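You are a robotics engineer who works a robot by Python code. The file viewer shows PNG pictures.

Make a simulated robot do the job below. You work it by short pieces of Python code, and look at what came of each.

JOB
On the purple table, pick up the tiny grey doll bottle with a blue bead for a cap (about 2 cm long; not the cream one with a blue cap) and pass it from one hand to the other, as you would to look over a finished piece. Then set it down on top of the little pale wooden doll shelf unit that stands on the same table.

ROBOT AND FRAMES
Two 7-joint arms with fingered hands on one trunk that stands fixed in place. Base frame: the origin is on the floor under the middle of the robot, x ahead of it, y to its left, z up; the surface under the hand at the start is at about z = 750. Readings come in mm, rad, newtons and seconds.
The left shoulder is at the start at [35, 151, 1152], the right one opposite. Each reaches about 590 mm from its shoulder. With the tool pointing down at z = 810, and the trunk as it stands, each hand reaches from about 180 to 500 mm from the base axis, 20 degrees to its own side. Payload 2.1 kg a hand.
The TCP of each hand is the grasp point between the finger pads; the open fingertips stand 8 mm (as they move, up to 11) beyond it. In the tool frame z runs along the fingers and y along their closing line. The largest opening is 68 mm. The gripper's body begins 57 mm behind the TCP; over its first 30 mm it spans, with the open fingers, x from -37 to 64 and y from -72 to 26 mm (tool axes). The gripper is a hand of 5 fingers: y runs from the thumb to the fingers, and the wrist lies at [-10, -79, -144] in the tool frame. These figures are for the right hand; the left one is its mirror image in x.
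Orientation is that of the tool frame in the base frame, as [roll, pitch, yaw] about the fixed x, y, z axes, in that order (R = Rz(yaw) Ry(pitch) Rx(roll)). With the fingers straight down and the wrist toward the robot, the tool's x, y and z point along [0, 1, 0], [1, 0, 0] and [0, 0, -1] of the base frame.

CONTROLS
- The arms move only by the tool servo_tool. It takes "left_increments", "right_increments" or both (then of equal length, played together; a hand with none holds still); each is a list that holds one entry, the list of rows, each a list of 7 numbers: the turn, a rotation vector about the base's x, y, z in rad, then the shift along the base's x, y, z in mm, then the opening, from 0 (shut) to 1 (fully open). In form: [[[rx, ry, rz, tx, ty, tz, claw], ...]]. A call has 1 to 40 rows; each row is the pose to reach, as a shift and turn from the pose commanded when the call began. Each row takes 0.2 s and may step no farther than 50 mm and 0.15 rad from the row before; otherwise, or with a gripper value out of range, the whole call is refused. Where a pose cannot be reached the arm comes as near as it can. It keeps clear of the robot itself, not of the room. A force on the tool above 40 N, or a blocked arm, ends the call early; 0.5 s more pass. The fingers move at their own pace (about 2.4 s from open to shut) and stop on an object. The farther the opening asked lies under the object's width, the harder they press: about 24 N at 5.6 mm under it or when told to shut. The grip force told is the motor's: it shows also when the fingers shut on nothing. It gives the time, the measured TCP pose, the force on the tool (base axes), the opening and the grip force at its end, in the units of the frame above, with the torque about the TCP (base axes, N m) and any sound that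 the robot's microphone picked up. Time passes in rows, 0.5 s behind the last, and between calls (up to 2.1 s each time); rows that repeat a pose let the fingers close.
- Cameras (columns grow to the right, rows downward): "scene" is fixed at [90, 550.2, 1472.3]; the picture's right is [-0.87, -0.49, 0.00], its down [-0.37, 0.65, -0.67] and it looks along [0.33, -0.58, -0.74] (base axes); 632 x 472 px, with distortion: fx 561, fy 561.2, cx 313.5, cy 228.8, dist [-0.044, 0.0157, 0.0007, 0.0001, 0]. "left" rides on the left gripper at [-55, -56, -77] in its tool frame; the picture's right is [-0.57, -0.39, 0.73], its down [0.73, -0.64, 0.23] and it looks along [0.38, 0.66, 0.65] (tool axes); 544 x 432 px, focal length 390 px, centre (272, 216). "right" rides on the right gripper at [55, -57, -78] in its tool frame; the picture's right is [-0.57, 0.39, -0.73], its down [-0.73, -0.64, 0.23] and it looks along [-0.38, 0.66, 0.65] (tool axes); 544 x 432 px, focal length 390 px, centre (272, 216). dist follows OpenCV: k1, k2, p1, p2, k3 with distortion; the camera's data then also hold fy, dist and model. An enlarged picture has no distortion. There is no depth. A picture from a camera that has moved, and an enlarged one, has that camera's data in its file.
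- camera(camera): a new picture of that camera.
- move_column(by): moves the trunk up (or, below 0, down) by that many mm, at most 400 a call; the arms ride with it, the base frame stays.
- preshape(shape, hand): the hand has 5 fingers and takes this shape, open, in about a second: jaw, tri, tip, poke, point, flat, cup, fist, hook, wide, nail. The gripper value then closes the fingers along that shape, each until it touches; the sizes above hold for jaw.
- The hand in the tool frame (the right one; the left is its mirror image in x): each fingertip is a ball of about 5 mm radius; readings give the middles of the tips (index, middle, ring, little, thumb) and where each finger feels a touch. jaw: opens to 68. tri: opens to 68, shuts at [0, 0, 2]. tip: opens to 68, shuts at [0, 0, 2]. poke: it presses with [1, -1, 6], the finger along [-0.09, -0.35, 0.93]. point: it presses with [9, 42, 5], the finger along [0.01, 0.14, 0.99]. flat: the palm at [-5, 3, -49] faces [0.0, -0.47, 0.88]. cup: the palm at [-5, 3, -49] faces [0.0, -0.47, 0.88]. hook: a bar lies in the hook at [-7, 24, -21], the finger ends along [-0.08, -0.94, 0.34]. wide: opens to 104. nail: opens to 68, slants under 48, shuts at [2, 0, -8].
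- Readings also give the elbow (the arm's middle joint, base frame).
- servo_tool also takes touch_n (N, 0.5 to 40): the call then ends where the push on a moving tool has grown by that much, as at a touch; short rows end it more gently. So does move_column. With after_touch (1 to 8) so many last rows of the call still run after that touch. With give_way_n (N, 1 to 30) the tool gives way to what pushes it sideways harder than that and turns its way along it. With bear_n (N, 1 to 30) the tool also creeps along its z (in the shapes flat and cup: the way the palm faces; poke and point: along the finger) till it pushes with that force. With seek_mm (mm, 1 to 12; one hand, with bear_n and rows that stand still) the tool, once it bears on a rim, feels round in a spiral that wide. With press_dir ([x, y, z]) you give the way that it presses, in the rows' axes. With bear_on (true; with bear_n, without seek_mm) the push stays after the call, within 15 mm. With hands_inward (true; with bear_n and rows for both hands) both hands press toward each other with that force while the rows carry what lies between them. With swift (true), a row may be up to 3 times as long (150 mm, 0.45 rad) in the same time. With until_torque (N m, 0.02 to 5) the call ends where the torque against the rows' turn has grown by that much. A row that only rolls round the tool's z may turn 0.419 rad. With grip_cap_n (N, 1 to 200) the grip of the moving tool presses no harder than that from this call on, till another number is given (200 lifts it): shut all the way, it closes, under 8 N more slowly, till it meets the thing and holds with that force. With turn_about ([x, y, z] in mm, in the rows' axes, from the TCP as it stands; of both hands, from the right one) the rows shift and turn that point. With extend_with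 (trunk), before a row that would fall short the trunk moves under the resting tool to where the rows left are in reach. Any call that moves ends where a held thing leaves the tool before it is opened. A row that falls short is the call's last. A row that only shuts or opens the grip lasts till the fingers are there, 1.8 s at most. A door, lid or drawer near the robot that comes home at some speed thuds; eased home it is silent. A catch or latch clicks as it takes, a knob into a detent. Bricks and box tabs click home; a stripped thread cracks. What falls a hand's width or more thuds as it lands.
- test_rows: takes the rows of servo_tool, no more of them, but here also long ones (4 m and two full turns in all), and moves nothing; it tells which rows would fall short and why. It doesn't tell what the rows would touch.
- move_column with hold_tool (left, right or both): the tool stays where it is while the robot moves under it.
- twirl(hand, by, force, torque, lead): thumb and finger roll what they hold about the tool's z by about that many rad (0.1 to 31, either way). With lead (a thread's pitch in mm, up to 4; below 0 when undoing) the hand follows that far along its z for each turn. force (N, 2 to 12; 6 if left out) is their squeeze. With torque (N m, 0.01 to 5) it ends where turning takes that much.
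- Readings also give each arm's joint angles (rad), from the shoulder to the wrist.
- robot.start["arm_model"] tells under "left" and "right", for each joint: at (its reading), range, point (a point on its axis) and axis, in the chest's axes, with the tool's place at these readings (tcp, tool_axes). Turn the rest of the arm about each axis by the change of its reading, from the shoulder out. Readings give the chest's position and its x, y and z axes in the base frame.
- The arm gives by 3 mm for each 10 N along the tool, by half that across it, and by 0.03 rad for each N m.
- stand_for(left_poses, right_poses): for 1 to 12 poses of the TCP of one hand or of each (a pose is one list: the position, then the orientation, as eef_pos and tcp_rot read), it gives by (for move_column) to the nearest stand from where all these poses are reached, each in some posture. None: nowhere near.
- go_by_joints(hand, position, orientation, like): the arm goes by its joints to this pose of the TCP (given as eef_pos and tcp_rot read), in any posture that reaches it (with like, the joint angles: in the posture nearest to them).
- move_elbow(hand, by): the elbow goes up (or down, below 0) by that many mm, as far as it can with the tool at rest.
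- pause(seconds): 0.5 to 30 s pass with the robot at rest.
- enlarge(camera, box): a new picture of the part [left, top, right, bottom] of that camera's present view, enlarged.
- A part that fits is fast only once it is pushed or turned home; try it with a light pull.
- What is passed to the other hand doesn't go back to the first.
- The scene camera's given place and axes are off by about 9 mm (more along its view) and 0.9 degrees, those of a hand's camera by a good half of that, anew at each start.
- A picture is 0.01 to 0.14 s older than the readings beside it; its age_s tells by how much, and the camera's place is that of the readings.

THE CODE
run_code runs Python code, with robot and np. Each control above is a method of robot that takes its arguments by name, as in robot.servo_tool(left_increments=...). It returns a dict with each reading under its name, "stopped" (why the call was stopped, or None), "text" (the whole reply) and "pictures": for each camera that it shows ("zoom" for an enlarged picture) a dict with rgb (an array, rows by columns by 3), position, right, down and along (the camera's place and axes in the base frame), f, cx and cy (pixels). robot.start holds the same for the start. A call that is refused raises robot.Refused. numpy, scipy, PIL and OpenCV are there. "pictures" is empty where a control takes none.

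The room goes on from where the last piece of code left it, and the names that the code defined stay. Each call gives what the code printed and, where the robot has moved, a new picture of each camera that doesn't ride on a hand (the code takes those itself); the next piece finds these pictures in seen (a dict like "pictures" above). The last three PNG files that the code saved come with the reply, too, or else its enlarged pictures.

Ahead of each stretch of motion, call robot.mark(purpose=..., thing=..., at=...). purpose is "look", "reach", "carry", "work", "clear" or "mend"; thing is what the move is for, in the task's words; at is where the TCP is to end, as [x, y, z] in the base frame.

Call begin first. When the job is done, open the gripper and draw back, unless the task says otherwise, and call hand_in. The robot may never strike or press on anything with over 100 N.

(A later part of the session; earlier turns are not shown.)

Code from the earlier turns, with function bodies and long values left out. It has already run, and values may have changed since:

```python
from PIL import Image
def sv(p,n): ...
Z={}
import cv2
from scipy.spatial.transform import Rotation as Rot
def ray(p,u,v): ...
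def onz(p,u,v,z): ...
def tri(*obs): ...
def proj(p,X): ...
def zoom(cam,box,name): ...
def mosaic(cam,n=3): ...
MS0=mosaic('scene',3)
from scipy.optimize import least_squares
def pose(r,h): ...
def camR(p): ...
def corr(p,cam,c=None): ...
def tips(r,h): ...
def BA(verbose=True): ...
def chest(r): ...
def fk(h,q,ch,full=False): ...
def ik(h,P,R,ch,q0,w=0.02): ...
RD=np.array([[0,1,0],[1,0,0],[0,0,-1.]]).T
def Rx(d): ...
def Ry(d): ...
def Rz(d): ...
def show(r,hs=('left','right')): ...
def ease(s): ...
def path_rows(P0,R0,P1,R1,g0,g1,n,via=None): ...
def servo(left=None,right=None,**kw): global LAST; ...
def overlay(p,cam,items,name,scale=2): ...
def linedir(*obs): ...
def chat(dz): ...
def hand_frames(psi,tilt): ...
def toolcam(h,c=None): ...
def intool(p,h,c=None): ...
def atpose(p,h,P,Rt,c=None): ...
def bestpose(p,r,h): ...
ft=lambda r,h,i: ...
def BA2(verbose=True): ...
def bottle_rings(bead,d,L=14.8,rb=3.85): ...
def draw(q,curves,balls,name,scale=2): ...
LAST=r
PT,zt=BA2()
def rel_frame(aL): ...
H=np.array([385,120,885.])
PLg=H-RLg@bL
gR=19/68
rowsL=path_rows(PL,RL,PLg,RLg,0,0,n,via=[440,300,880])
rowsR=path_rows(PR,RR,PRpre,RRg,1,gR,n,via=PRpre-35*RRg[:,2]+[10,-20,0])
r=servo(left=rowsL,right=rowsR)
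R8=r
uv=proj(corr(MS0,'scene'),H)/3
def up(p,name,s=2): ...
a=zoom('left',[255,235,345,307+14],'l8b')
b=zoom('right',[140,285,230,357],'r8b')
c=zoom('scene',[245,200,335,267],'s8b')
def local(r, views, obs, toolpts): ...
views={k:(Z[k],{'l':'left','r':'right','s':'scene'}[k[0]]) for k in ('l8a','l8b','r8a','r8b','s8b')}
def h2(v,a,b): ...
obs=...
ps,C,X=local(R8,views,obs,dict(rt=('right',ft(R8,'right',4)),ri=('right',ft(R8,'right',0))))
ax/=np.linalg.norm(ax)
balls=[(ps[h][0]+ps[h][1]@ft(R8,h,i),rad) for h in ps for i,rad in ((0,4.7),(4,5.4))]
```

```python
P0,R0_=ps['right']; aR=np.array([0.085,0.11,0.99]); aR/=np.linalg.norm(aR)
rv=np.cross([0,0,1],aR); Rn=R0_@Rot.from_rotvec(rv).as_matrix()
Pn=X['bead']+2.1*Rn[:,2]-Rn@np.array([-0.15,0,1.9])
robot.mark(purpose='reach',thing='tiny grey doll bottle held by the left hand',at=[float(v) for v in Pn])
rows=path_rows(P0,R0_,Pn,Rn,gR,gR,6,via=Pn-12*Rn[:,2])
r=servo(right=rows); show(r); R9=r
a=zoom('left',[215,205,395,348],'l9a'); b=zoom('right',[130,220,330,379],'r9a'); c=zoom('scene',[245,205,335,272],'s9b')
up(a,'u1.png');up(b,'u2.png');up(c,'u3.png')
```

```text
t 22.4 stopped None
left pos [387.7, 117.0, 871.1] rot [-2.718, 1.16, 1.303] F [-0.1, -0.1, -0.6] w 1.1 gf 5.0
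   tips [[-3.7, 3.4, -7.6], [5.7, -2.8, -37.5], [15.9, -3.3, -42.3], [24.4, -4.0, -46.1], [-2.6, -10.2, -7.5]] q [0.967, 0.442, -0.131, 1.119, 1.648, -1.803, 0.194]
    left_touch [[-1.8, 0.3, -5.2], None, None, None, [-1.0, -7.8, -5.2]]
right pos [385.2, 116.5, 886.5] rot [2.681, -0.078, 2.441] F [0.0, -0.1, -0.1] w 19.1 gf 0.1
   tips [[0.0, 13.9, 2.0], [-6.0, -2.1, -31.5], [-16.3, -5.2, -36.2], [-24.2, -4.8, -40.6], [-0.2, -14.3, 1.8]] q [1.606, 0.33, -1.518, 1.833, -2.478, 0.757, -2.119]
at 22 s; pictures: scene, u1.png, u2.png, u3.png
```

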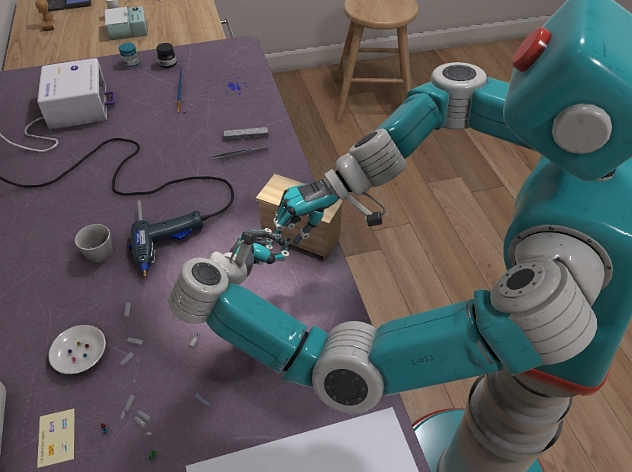

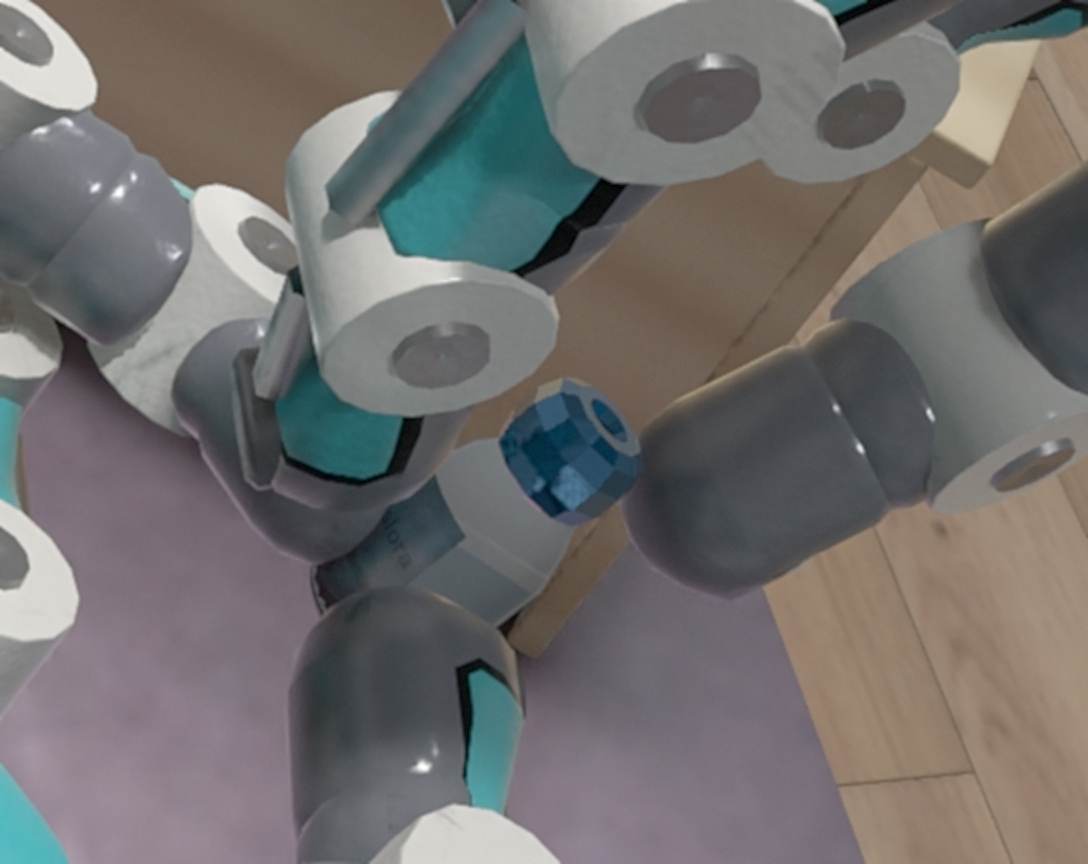

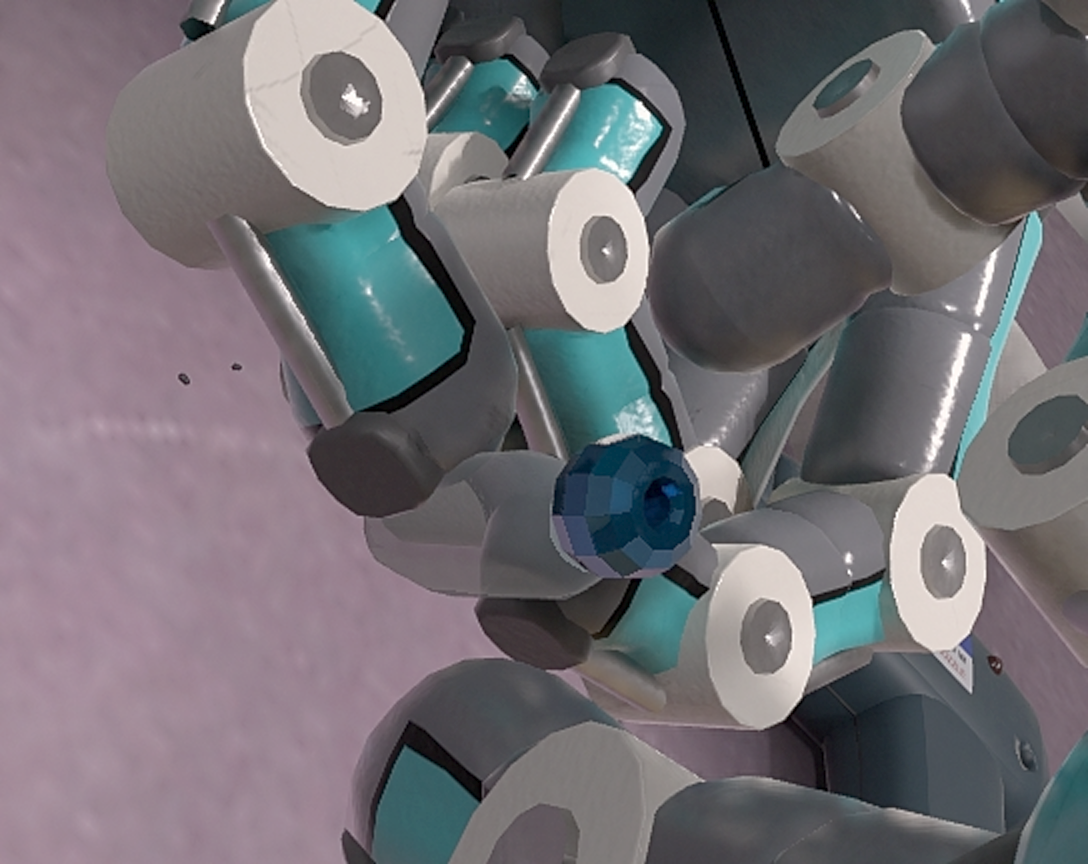

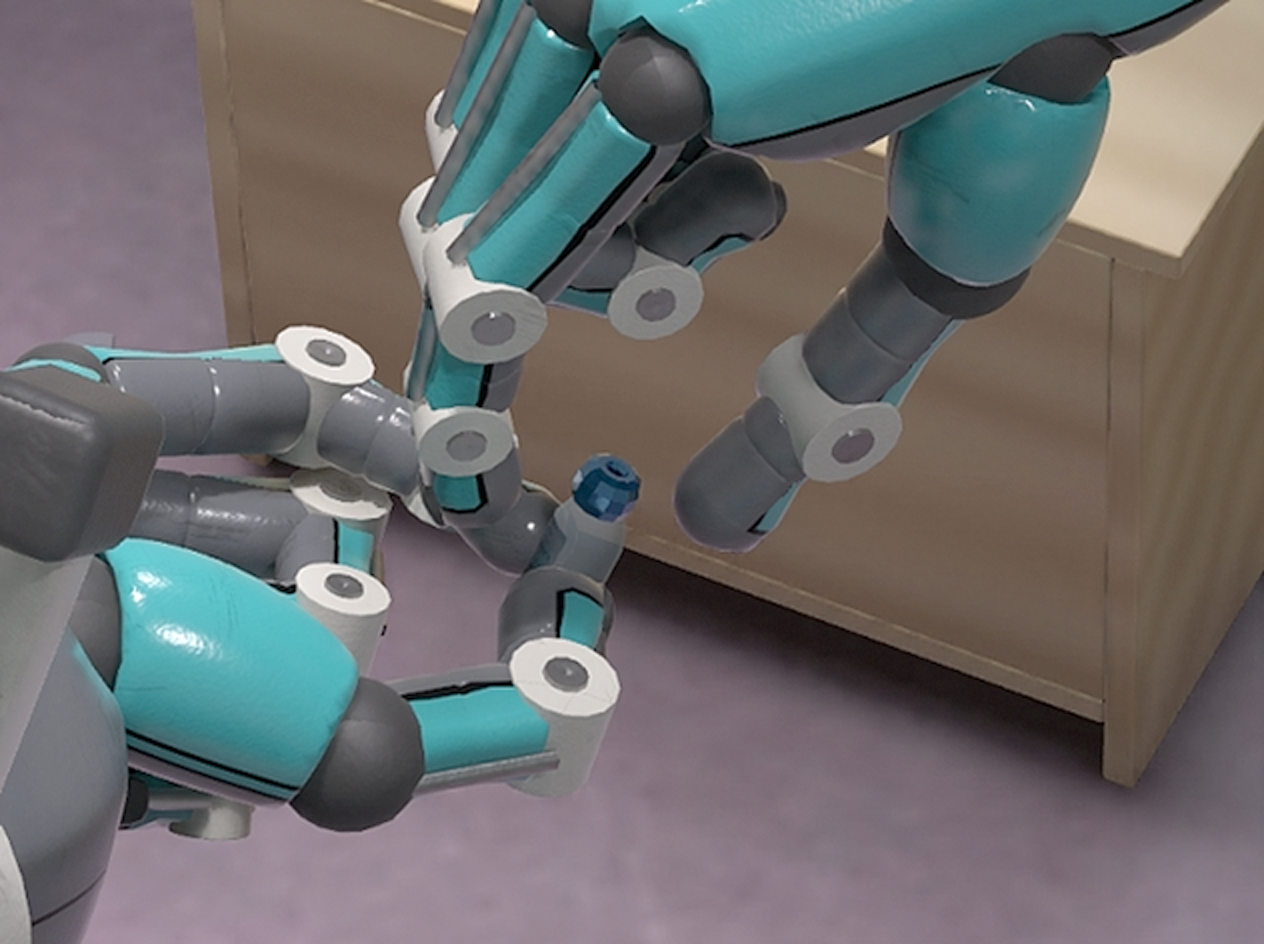

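```python
X8,ps8=X,ps
views={k:(Z[k],{'l':'left','r':'right','s':'scene'}[k[0]]) for k in ('l9a','r9a','s9b')}
obs=dict(bead=[h2('l9a',571,452),h2('r9a',626,506),h2('s9b',606,488)],hole=[h2('l9a',609,421),h2('r9a',664,503),h2('s9b',617,470)],
 lid=[h2('l9a',272,245),h2('r9a',772,637)],lip=[h2('l9a',24,34),h2('r9a',949,562),h2('s9b',325,351)],ltp=[h2('r9a',353,99),h2('s9b',566,673)],
 lmd=[h2('r9a',608,250),h2('s9b',345,584)],rid=[h2('l9a',443,355),h2('r9a',845,87),h2('s9b',467,444)],rip=[h2('l9a',702,98),h2('s9b',494,327)],
 rmd=[h2('l9a',863,115),h2('r9a',1052,434),h2('s9b',656,303)],rt=[h2('l9a',724,492),h2('r9a',476,787),h2('s9b',726,500)],ri=[h2('r9a',741,280),h2('s9b',474,482),h2('l9a',355,392)])
ps,C,X=local(R9,views,obs,dict(rt=('right',ft(R9,'right',4)),ri=('right',ft(R9,'right',0))))
for n in X: print(n,X[n],'R',ps['right'][1].T@(X[n]-ps['right'][0]),'L',ps['left'][1].T@(X[n]-ps['left'][0]))
ax=X['bead']-X['hole']; print(np.linalg.norm(ax)); ax/=np.linalg.norm(ax); print('axis R',ps['right'][1].T@ax,'L',ps['left'][1].T@ax)
balls=[(ps[h][0]+ps[h][1]@ft(R9,h,i),rad) for h in ps for i,rad in ((0,4.7),(4,5.4))]
for B,_ in balls[:2]: print('left tip in R',ps['right'][1].T@(B-ps['right'][0]))
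```

```text
adj [-0.343  1.016  0.567 -0.001 -0.001  0.     0.503 -0.498 -0.431  0.001  0.001  0.001 -0.516 -1.262 -0.396] rms 0.30911028754044073
bead [384.475 116.79  884.31 ] R [0.377 0.179 1.108] L [-13.362  -3.852  -2.399]
hole [383.845 115.769 886.516] R [ 0.381  0.1   -1.401] L [-15.844  -4.084  -2.1  ]
lid [402.855 112.37  878.874] R [-16.923   5.92    8.501] L [-8.11  14.041 -8.656]
lip [418.871 114.365 883.232] R [-27.522  18.835   9.087] L [ -9.63   24.629 -21.505]
ltp [376.045 138.098 883.564] R [20.41   8.888  8.073] L [ -5.396 -23.18  -11.814]
lmd [402.812 136.258 878.885] R [-1.579 21.734 17.728] L [  1.048  -0.423 -25.317]
rid [390.979 130.828 900.723] R [ 5.724 20.689 -6.603] L [-22.33   -9.914 -22.187]
rip [388.285 128.766 917.182] R [  7.779  25.001 -22.715] L [-38.505 -13.437 -25.08 ]
rmd [382.651 109.166 904.946] R [ -1.462   3.182 -20.684] L [-35.411  -4.013  -3.465]
rt [376.539 107.213 877.411] R [ -0.254 -14.017   1.724] L [-11.56   -3.143  11.692]
ri [393.564 126.328 889.985] R [ 0.007 14.5    1.837] L [-13.934  -3.44  -16.727]
2.5108836992941774
axis R [-0.001  0.031  1.   ] L [ 0.989  0.093 -0.119]
left tip in R [-5.931  4.497 11.811]
left tip in R [ 7.711  4.323 11.653]
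at 22 s; pictures: none, as the robot has not moved
```

```python
dl=ps['right'][1]@np.array([0.45,0.0,1.4])
rows=[[0,0,0,*[float(v) for v in dl],g_] for g_ in (15/68,0,0,0)]
r=servo(right=rows,grip_cap_n=4); show(r); R10=r
a=zoom('left',[215,205,395,348],'l10a'); b=zoom('right',[130,220,330,379],'r10a'); c=zoom('scene',[245,205,335,272],'s10b')
up(a,'u1.png');up(b,'u2.png');up(c,'u3.png')
```

```text
t 24.3 stopped None
left pos [387.9, 117.4, 871.4] rot [-2.718, 1.16, 1.303] F [1.5, 1.3, 1.1] w 1.5 gf 4.6
   tips [[-3.7, 3.4, -7.6], [5.7, -2.8, -37.5], [15.9, -3.3, -42.3], [24.4, -4.0, -46.1], [-2.6, -10.2, -7.5]] q [0.97, 0.442, -0.131, 1.115, 1.648, -1.803, 0.194]
    left_touch [[-1.6, 0.4, -5.1], None, None, None, [-0.8, -6.2, -3.9]]
right pos [384.5, 118.7, 884.8] rot [2.683, -0.078, 2.441] F [-1.1, -0.9, -0.1] w 2.4 gf 4.2
   tips [[0.7, 5.9, 2.1], [-6.0, -2.0, -34.6], [-15.7, -4.9, -39.9], [-24.4, -4.9, -44.3], [0.0, -6.3, 1.6]] q [1.6, 0.325, -1.52, 1.827, -2.484, 0.757, -2.117]
    right_touch [[0.1, 3.3, 1.4], None, None, None, [-0.8, -2.6, 3.0]]
at 24 s; pictures: scene, u1.png, u2.png, u3.png
```

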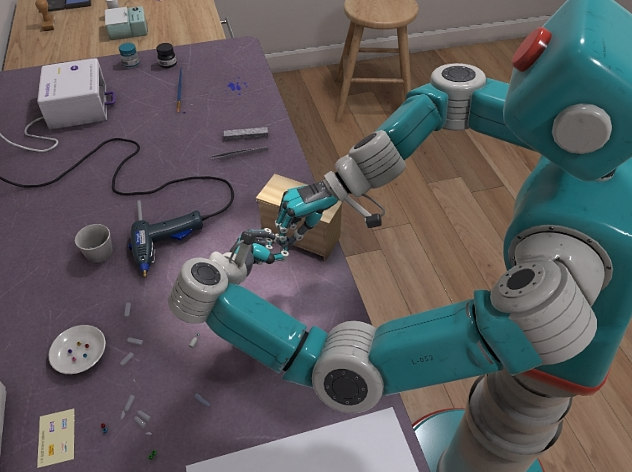

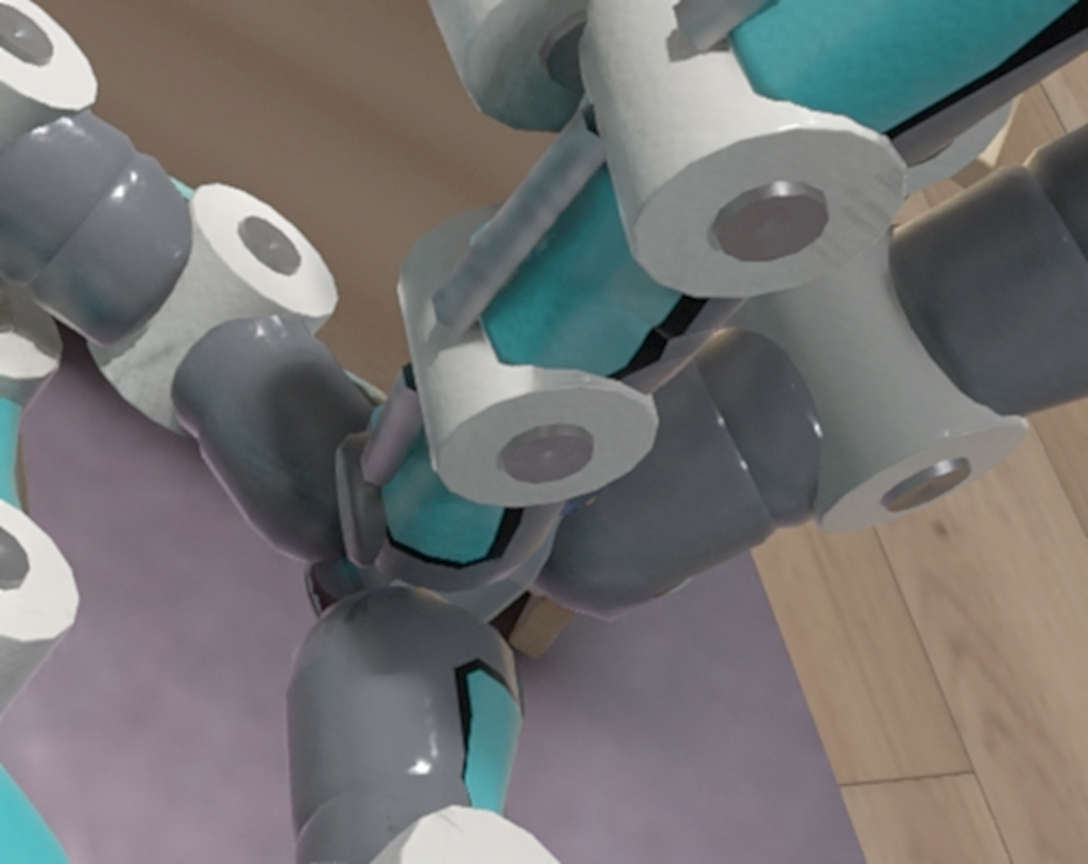

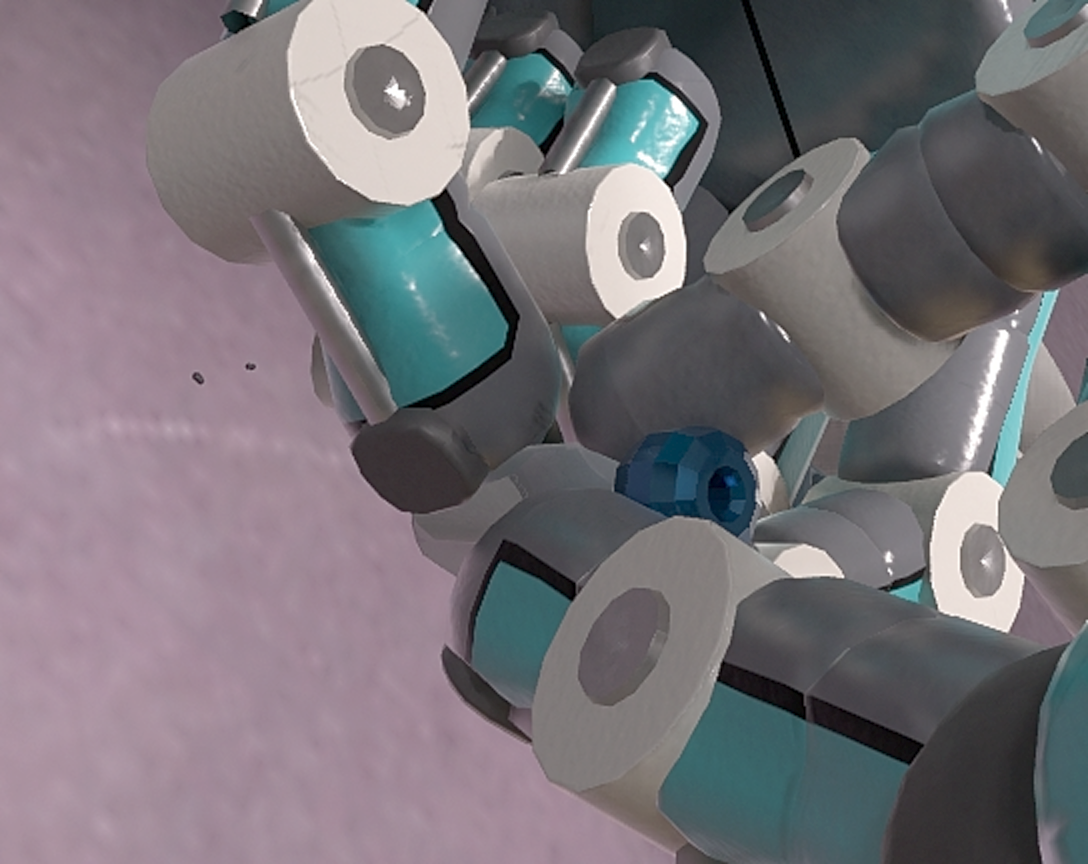

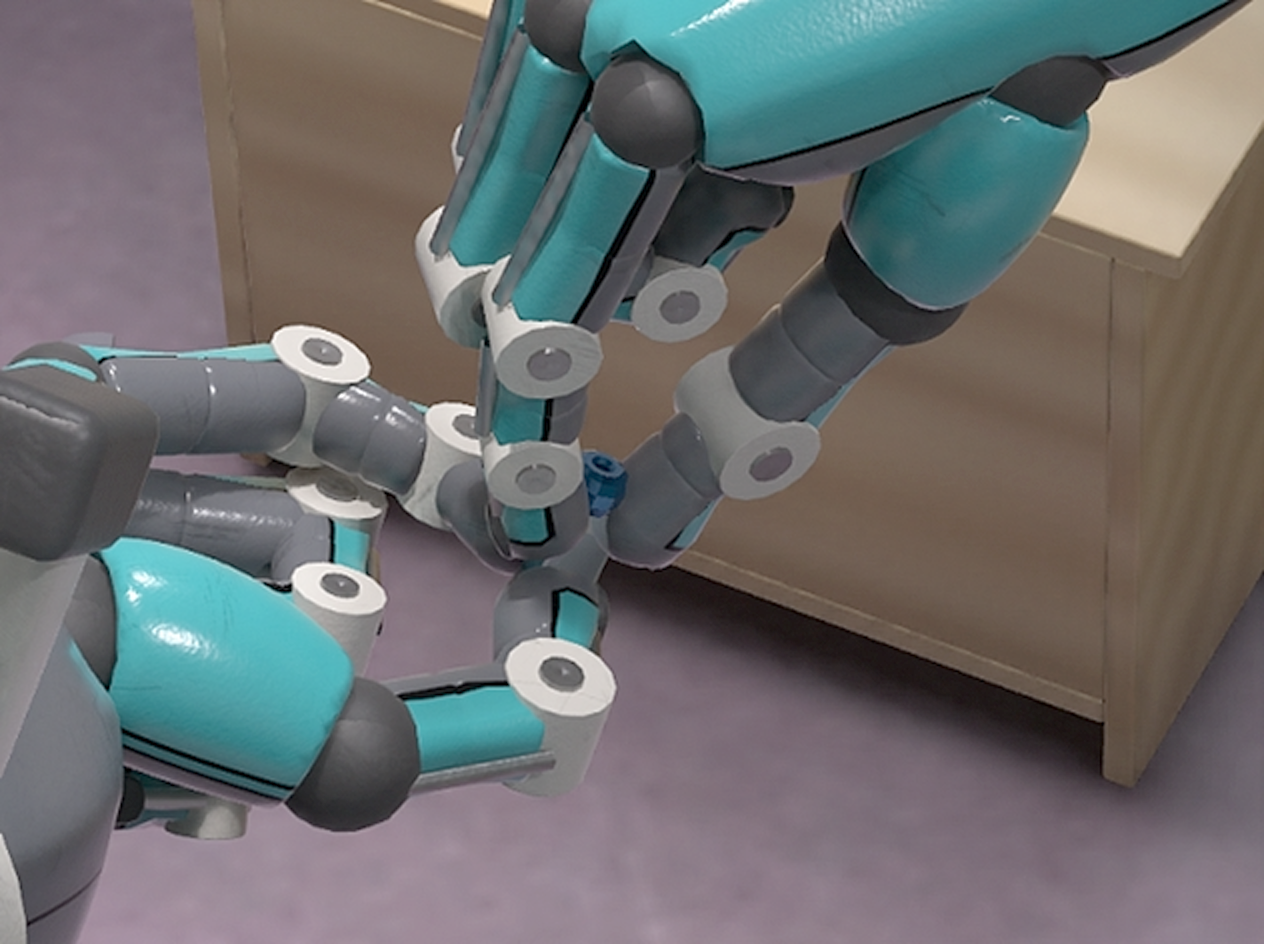

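```python
PL,RL=pose(LAST,'left'); gL=26/68
dl=RL@np.array([16,-2,-22.])
robot.mark(purpose='clear',thing='tiny grey doll bottle, now in the right hand',at=[float(v) for v in PL+dl])
rows=[[0,0,0,0,0,0,gL]]+[[0,0,0,*[float(v) for v in dl*ease(i/4)],gL] for i in range(1,5)]
r=servo(left=rows); show(r); R11=r
a=zoom('left',[315,150,495,293],'l11a'); b=zoom('right',[130,220,330,379],'r11a'); c=zoom('scene',[245,205,335,272],'s11b')
up(a,'u1.png');up(b,'u2.png');up(c,'u3.png')
```

```text
t 27.1 stopped None
left pos [402.0, 140.5, 863.2] rot [-2.721, 1.16, 1.302] F [-0.2, 0.6, 0.2] w 25.9 gf 0.1
   tips [[-1.6, 18.6, -7.0], [5.6, -3.6, -30.9], [16.0, -3.9, -37.3], [23.7, -6.5, -41.7], [-0.3, -18.9, -8.4]] q [1.101, 0.454, -0.162, 0.827, 1.613, -1.85, 0.016]
right pos [384.6, 118.8, 885.0] rot [2.683, -0.078, 2.441] F [-0.2, 0.3, -0.2] w 1.9 gf 3.4
   tips [[0.7, 5.9, 2.1], [-6.0, -2.0, -34.6], [-16.7, -4.6, -39.7], [-23.8, -3.9, -44.2], [1.5, -4.6, 1.8]] q [1.6, 0.325, -1.52, 1.827, -2.484, 0.757, -2.117]
    right_touch [[0.4, 2.7, 1.8], None, None, None, [0.4, -1.2, 2.4]]
at 27 s; pictures: scene, u1.png, u2.png, u3.png
```

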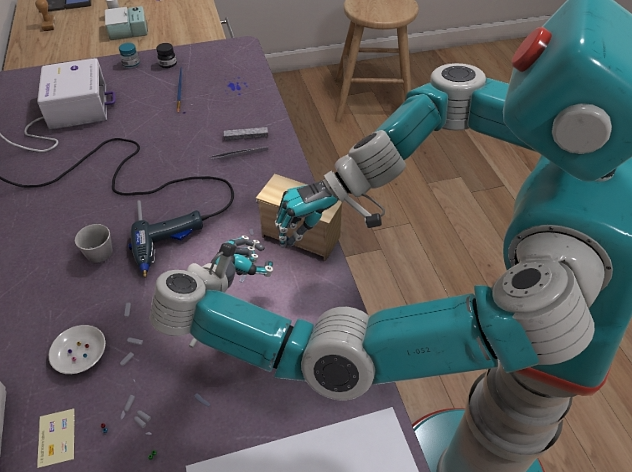

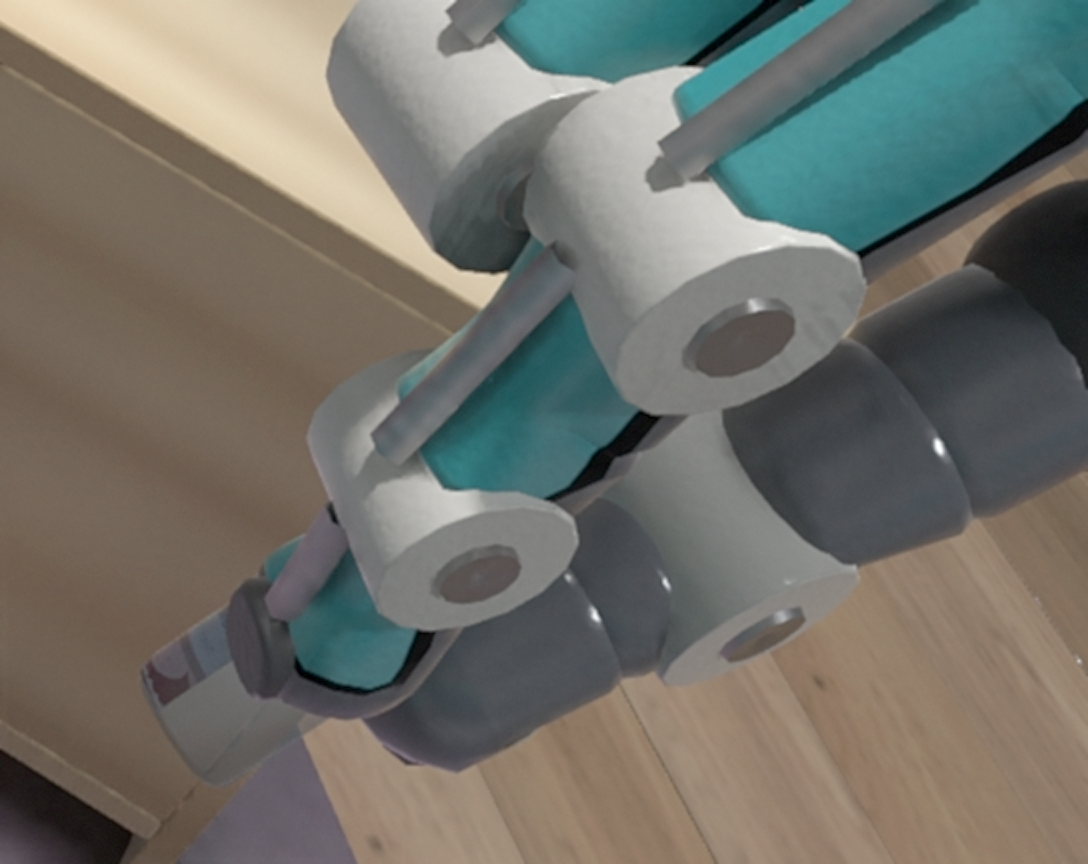

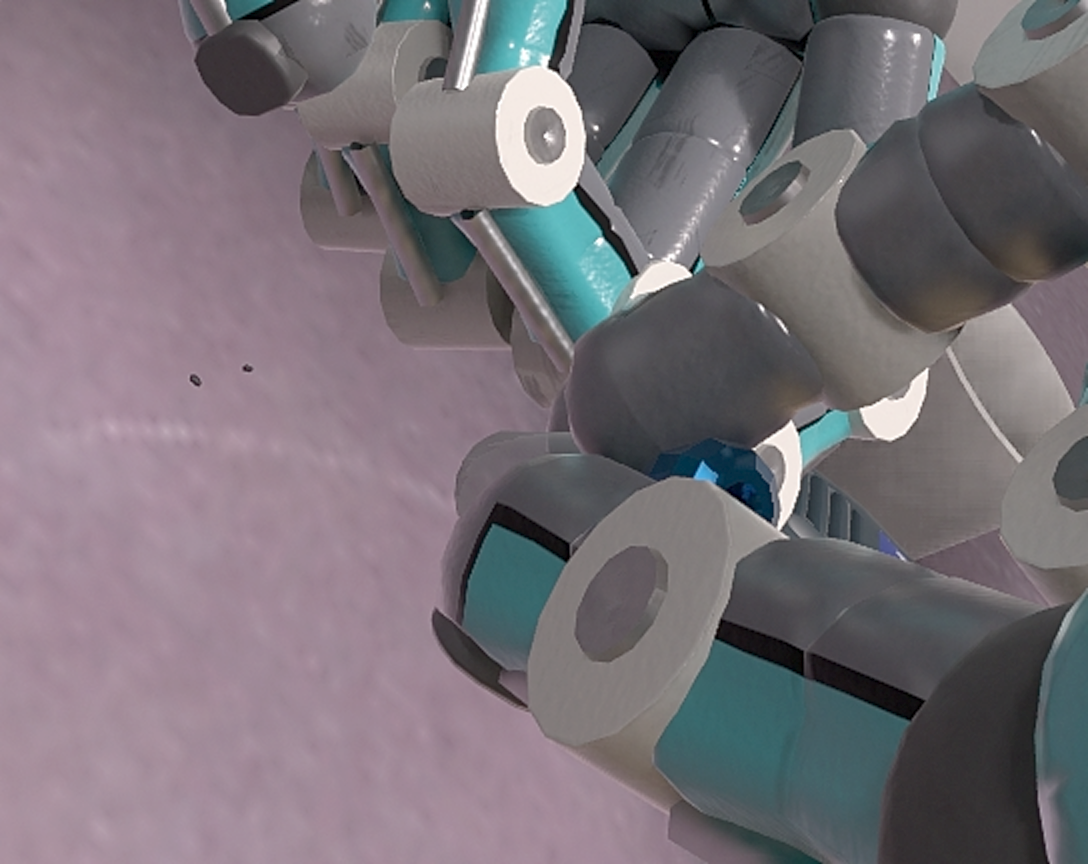

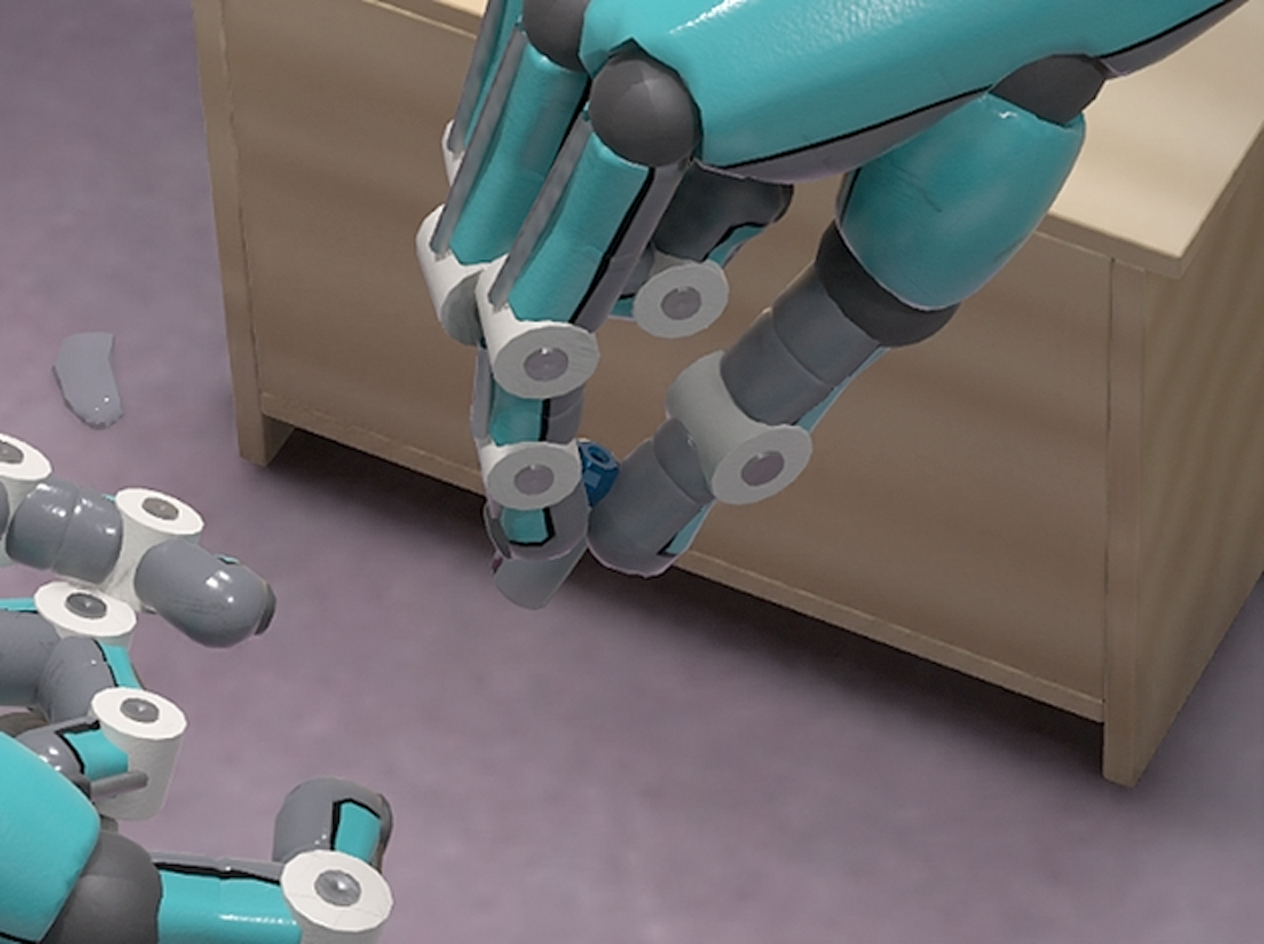

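```python
views={k:(Z[k],{'l':'left','r':'right','s':'scene'}[k[0]]) for k in ('l11a','r11a','s11b')}
obs=dict(hole=[h2('r11a',742,501),h2('s11b',601,457)],base=[h2('l11a',181,728),h2('s11b',521,588)],
 lmd=[h2('r11a',549,135),h2('s11b',140,708)],rid=[h2('l11a',479,576),h2('r11a',773,190),h2('s11b',534,478)],rip=[h2('l11a',744,340),h2('s11b',546,364),h2('r11a',1058,8)],
 rtp=[h2('l11a',765,636),h2('r11a',617,604),h2('s11b',763,468)],
 rt=[h2('l11a',445,690),h2('r11a',570,582),h2('s11b',639,525)],ri=[h2('r11a',660,382),h2('s11b',542,513)])
ps,C,X=local(R11,views,obs,dict(rt=('right',ft(R11,'right',4)),ri=('right',ft(R11,'right',0))))
for n in X: print(n,X[n],'R',ps['right'][1].T@(X[n]-ps['right'][0]))
ax=X['base']-X['hole']; print(np.linalg.norm(ax)); ax/=np.linalg.norm(ax); print('axis R',ps['right'][1].T@ax)
for k,v in enumerate(('l11a','r11a','s11b')): draw(C[v],bottle_rings(X['hole']+2.5*ax,ax),[],'u%d.png'%(k+1))
cs=corr(MS0,'scene'); zs=(PT['shA'][2]+PT['shB'][2])/2
SH=np.array([onz(cs,*uv,zs) for uv in [(768,594),(825,521),(1036,592),(987,668)]]); print(SH,SH.mean(0))
fl=robot.camera(camera='left')['pictures']['left']; print(proj(atpose(fl,'left',*ps['left']),SH.mean(0)),fl['position'])
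```

```text
adj [-0.644  0.178  0.276  0.     0.001 -0.     0.888 -0.02  -0.239  0.001  0.001  0.    -0.506 -0.653 -0.137] rms 0.44957712351857865
hole [385.485 116.561 888.129] R [-1.559  1.525 -3.912]
base [390.882 123.818 872.72 ] R [-2.232  2.768 13.899]
lmd [416.391 153.976 869.796] R [-2.538 36.861 34.055]
rid [385.587 128.298 895.974] R [ 6.523 12.837 -6.37 ]
rip [383.978 127.241 912.407] R [  8.37   18.443 -21.827]
rtp [370.1   111.231 889.559] R [  6.859 -10.667 -10.814]
rt [381.135 116.711 880.418] R [ 1.243 -4.419  2.023]
ri [387.786 123.998 885.359] R [1.245 6.615 1.963]
17.86715544774208
axis R [-0.038  0.07   0.997]
[[495.396  38.429 843.054]
 [500.131 -24.935 843.054]
 [373.367 -33.536 843.054]
 [369.358  27.513 843.054]] [434.563   1.868 843.054]
[334.645 132.885] [400.6 207.9 951.4]
at 27 s; pictures: u1.png, u2.png, u3.png
```

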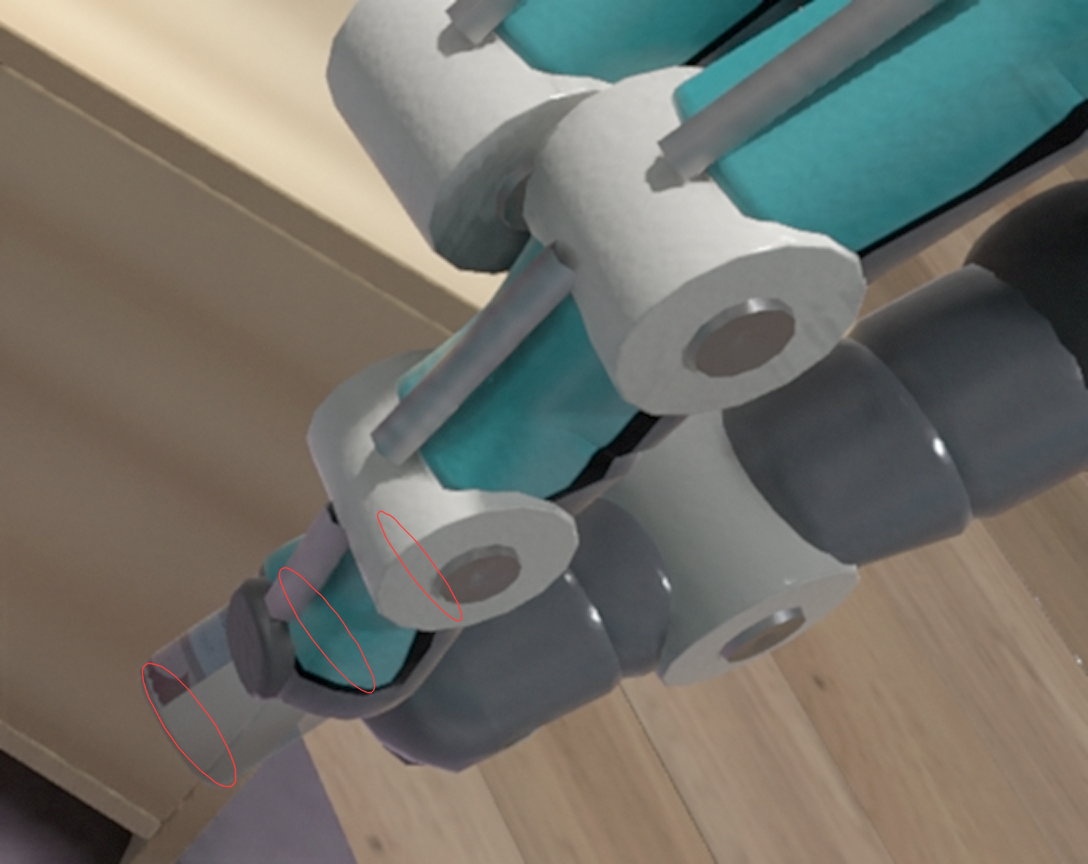

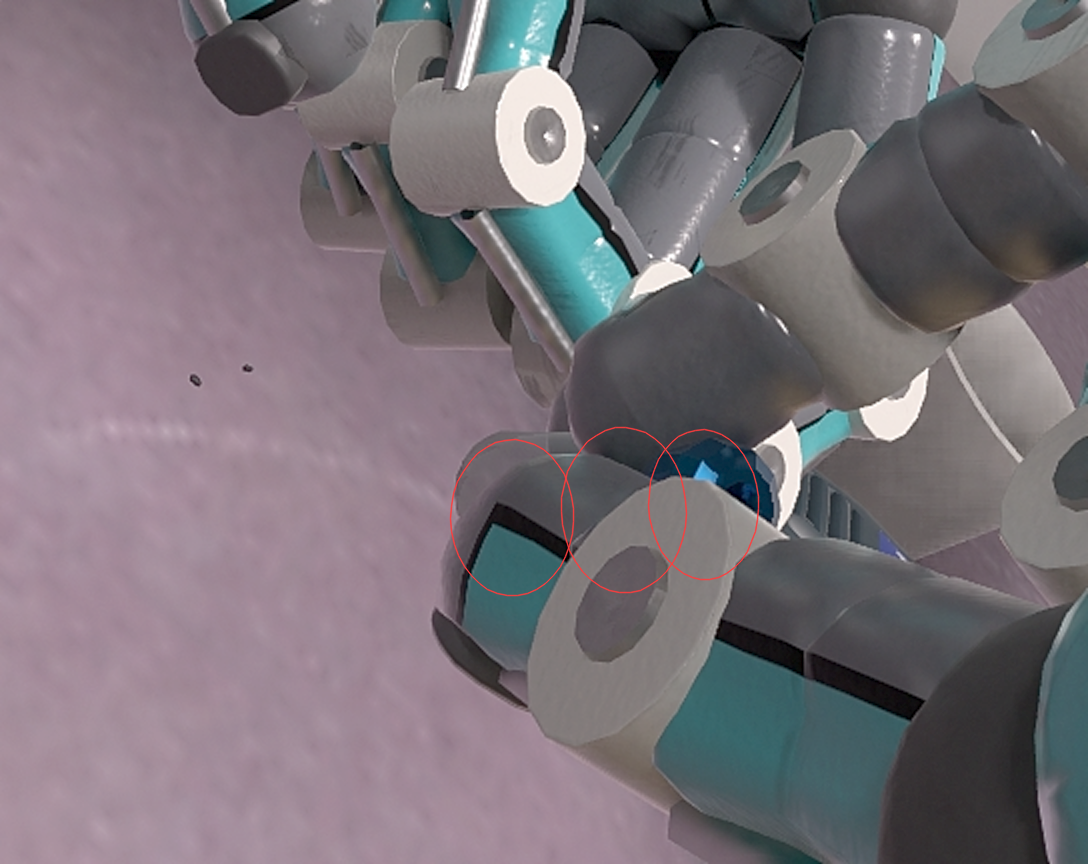

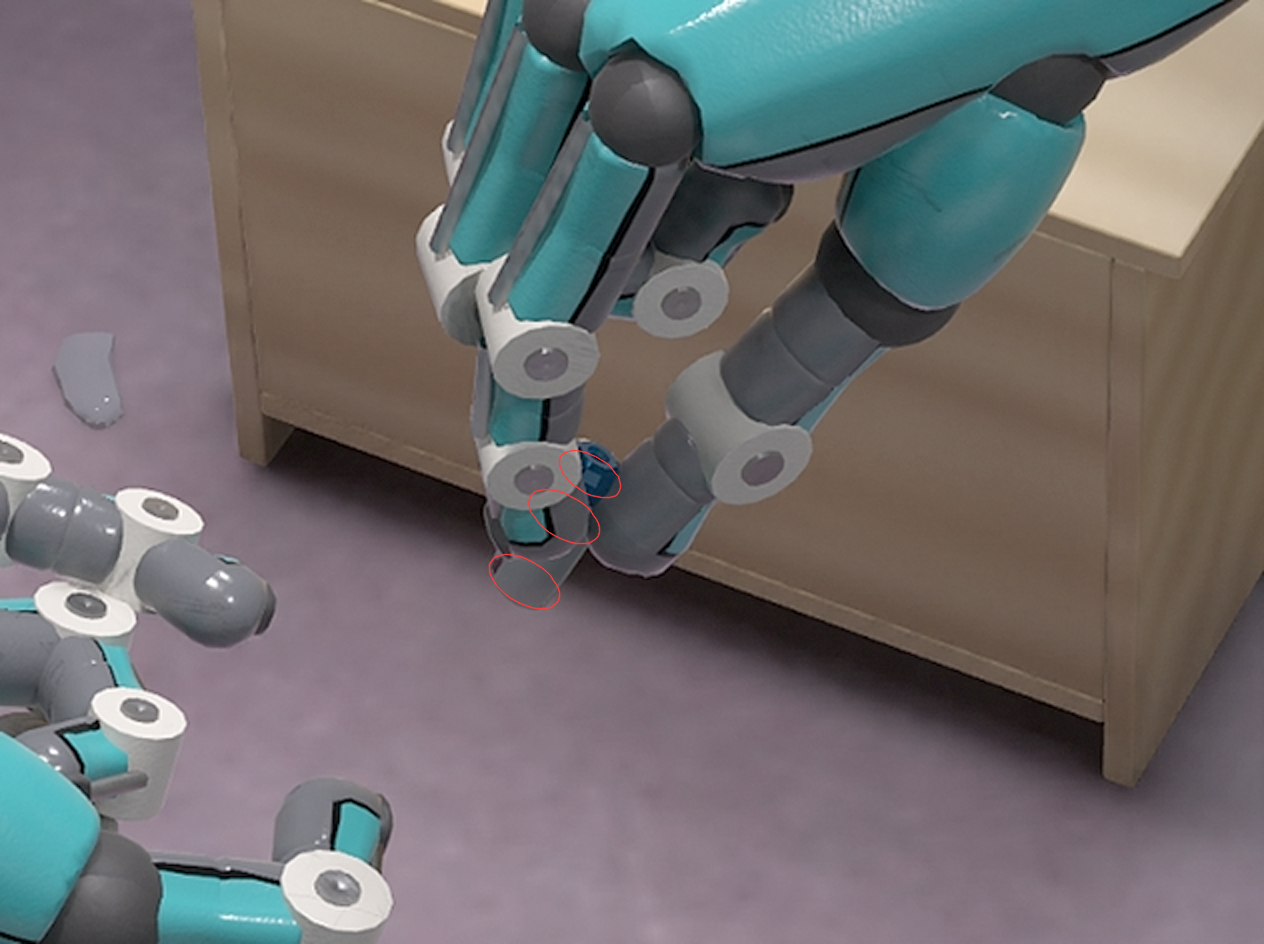

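```python
P0,R0_=ps['right']; aR=np.array([-0.03,0.08,0.996]); aR/=np.linalg.norm(aR); baseR=np.array([-2.2,2.8,13.9])
Rn=Rz(35)@RD@Rot.from_rotvec(np.cross(aR,[0,0,1])).as_matrix(); print(Rn@aR)
TOP=SH.mean(0); Pset=TOP-Rn@baseR; Pn=Pset+[0,0,4.5]
rows=path_rows(P0,R0_,Pn,Rn,0,0,11,via=Pn+[-5,12,26])
t=robot.test_rows(right_increments=[rows])['text']; print(t)
if t.startswith('every row'):
    robot.mark(purpose='carry',thing='tiny grey doll bottle, onto the top of the wooden doll shelf unit',at=[float(v) for v in Pset])
    r=servo(right=rows); show(r); R12=r
    uv=proj(corr(MS0,'scene'),TOP+[0,0,12])/3; SB=[uv[0]-45,uv[1]-36,uv[0]+45,uv[1]+31]
    a=zoom('left',[300,85,390,157],'l12a'); b=zoom('right',[130,220,330,379],'r12a'); c=zoom('scene',SB,'s12b')
    up(a,'u1.png');up(b,'u2.png');up(c,'u3.png')
```

```text
[ 0.  0. -1.]
every row is in reach
right fingertips at the last pose, as now bent (base frame): [[437.0, 7.0, 859.0], [437.0, -3.0, 896.0], [442.0, -12.0, 901.0], [447.0, -18.0, 905.0], [428.0, 1.0, 860.0]]
t 29.8 stopped None
left pos [402.0, 140.4, 863.3] rot [-2.719, 1.159, 1.304] F [0.4, -0.5, -0.7] w 25.9 gf 0.0
   tips [[-1.6, 18.6, -7.0], [5.6, -3.6, -30.9], [16.0, -3.9, -37.3], [23.7, -6.5, -41.7], [-0.3, -18.9, -8.4]] q [1.1, 0.454, -0.162, 0.827, 1.613, -1.852, 0.017]
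right pos [432.0, 2.8, 861.7] rot [-3.064, -0.027, 2.182] F [0.0, -0.7, 0.1] w 2.9 gf 3.3
   tips [[0.7, 5.9, 2.1], [-6.0, -2.0, -34.6], [-16.7, -4.6, -39.7], [-23.8, -3.9, -44.2], [1.5, -4.6, 1.8]] q [1.826, 0.408, -1.655, 1.492, -1.731, 1.023, -2.588]
    right_touch [[0.4, 2.4, 2.2], None, None, None, [-0.1, -1.8, 1.5]]
at 30 s; pictures: scene, u1.png, u2.png, u3.png
```

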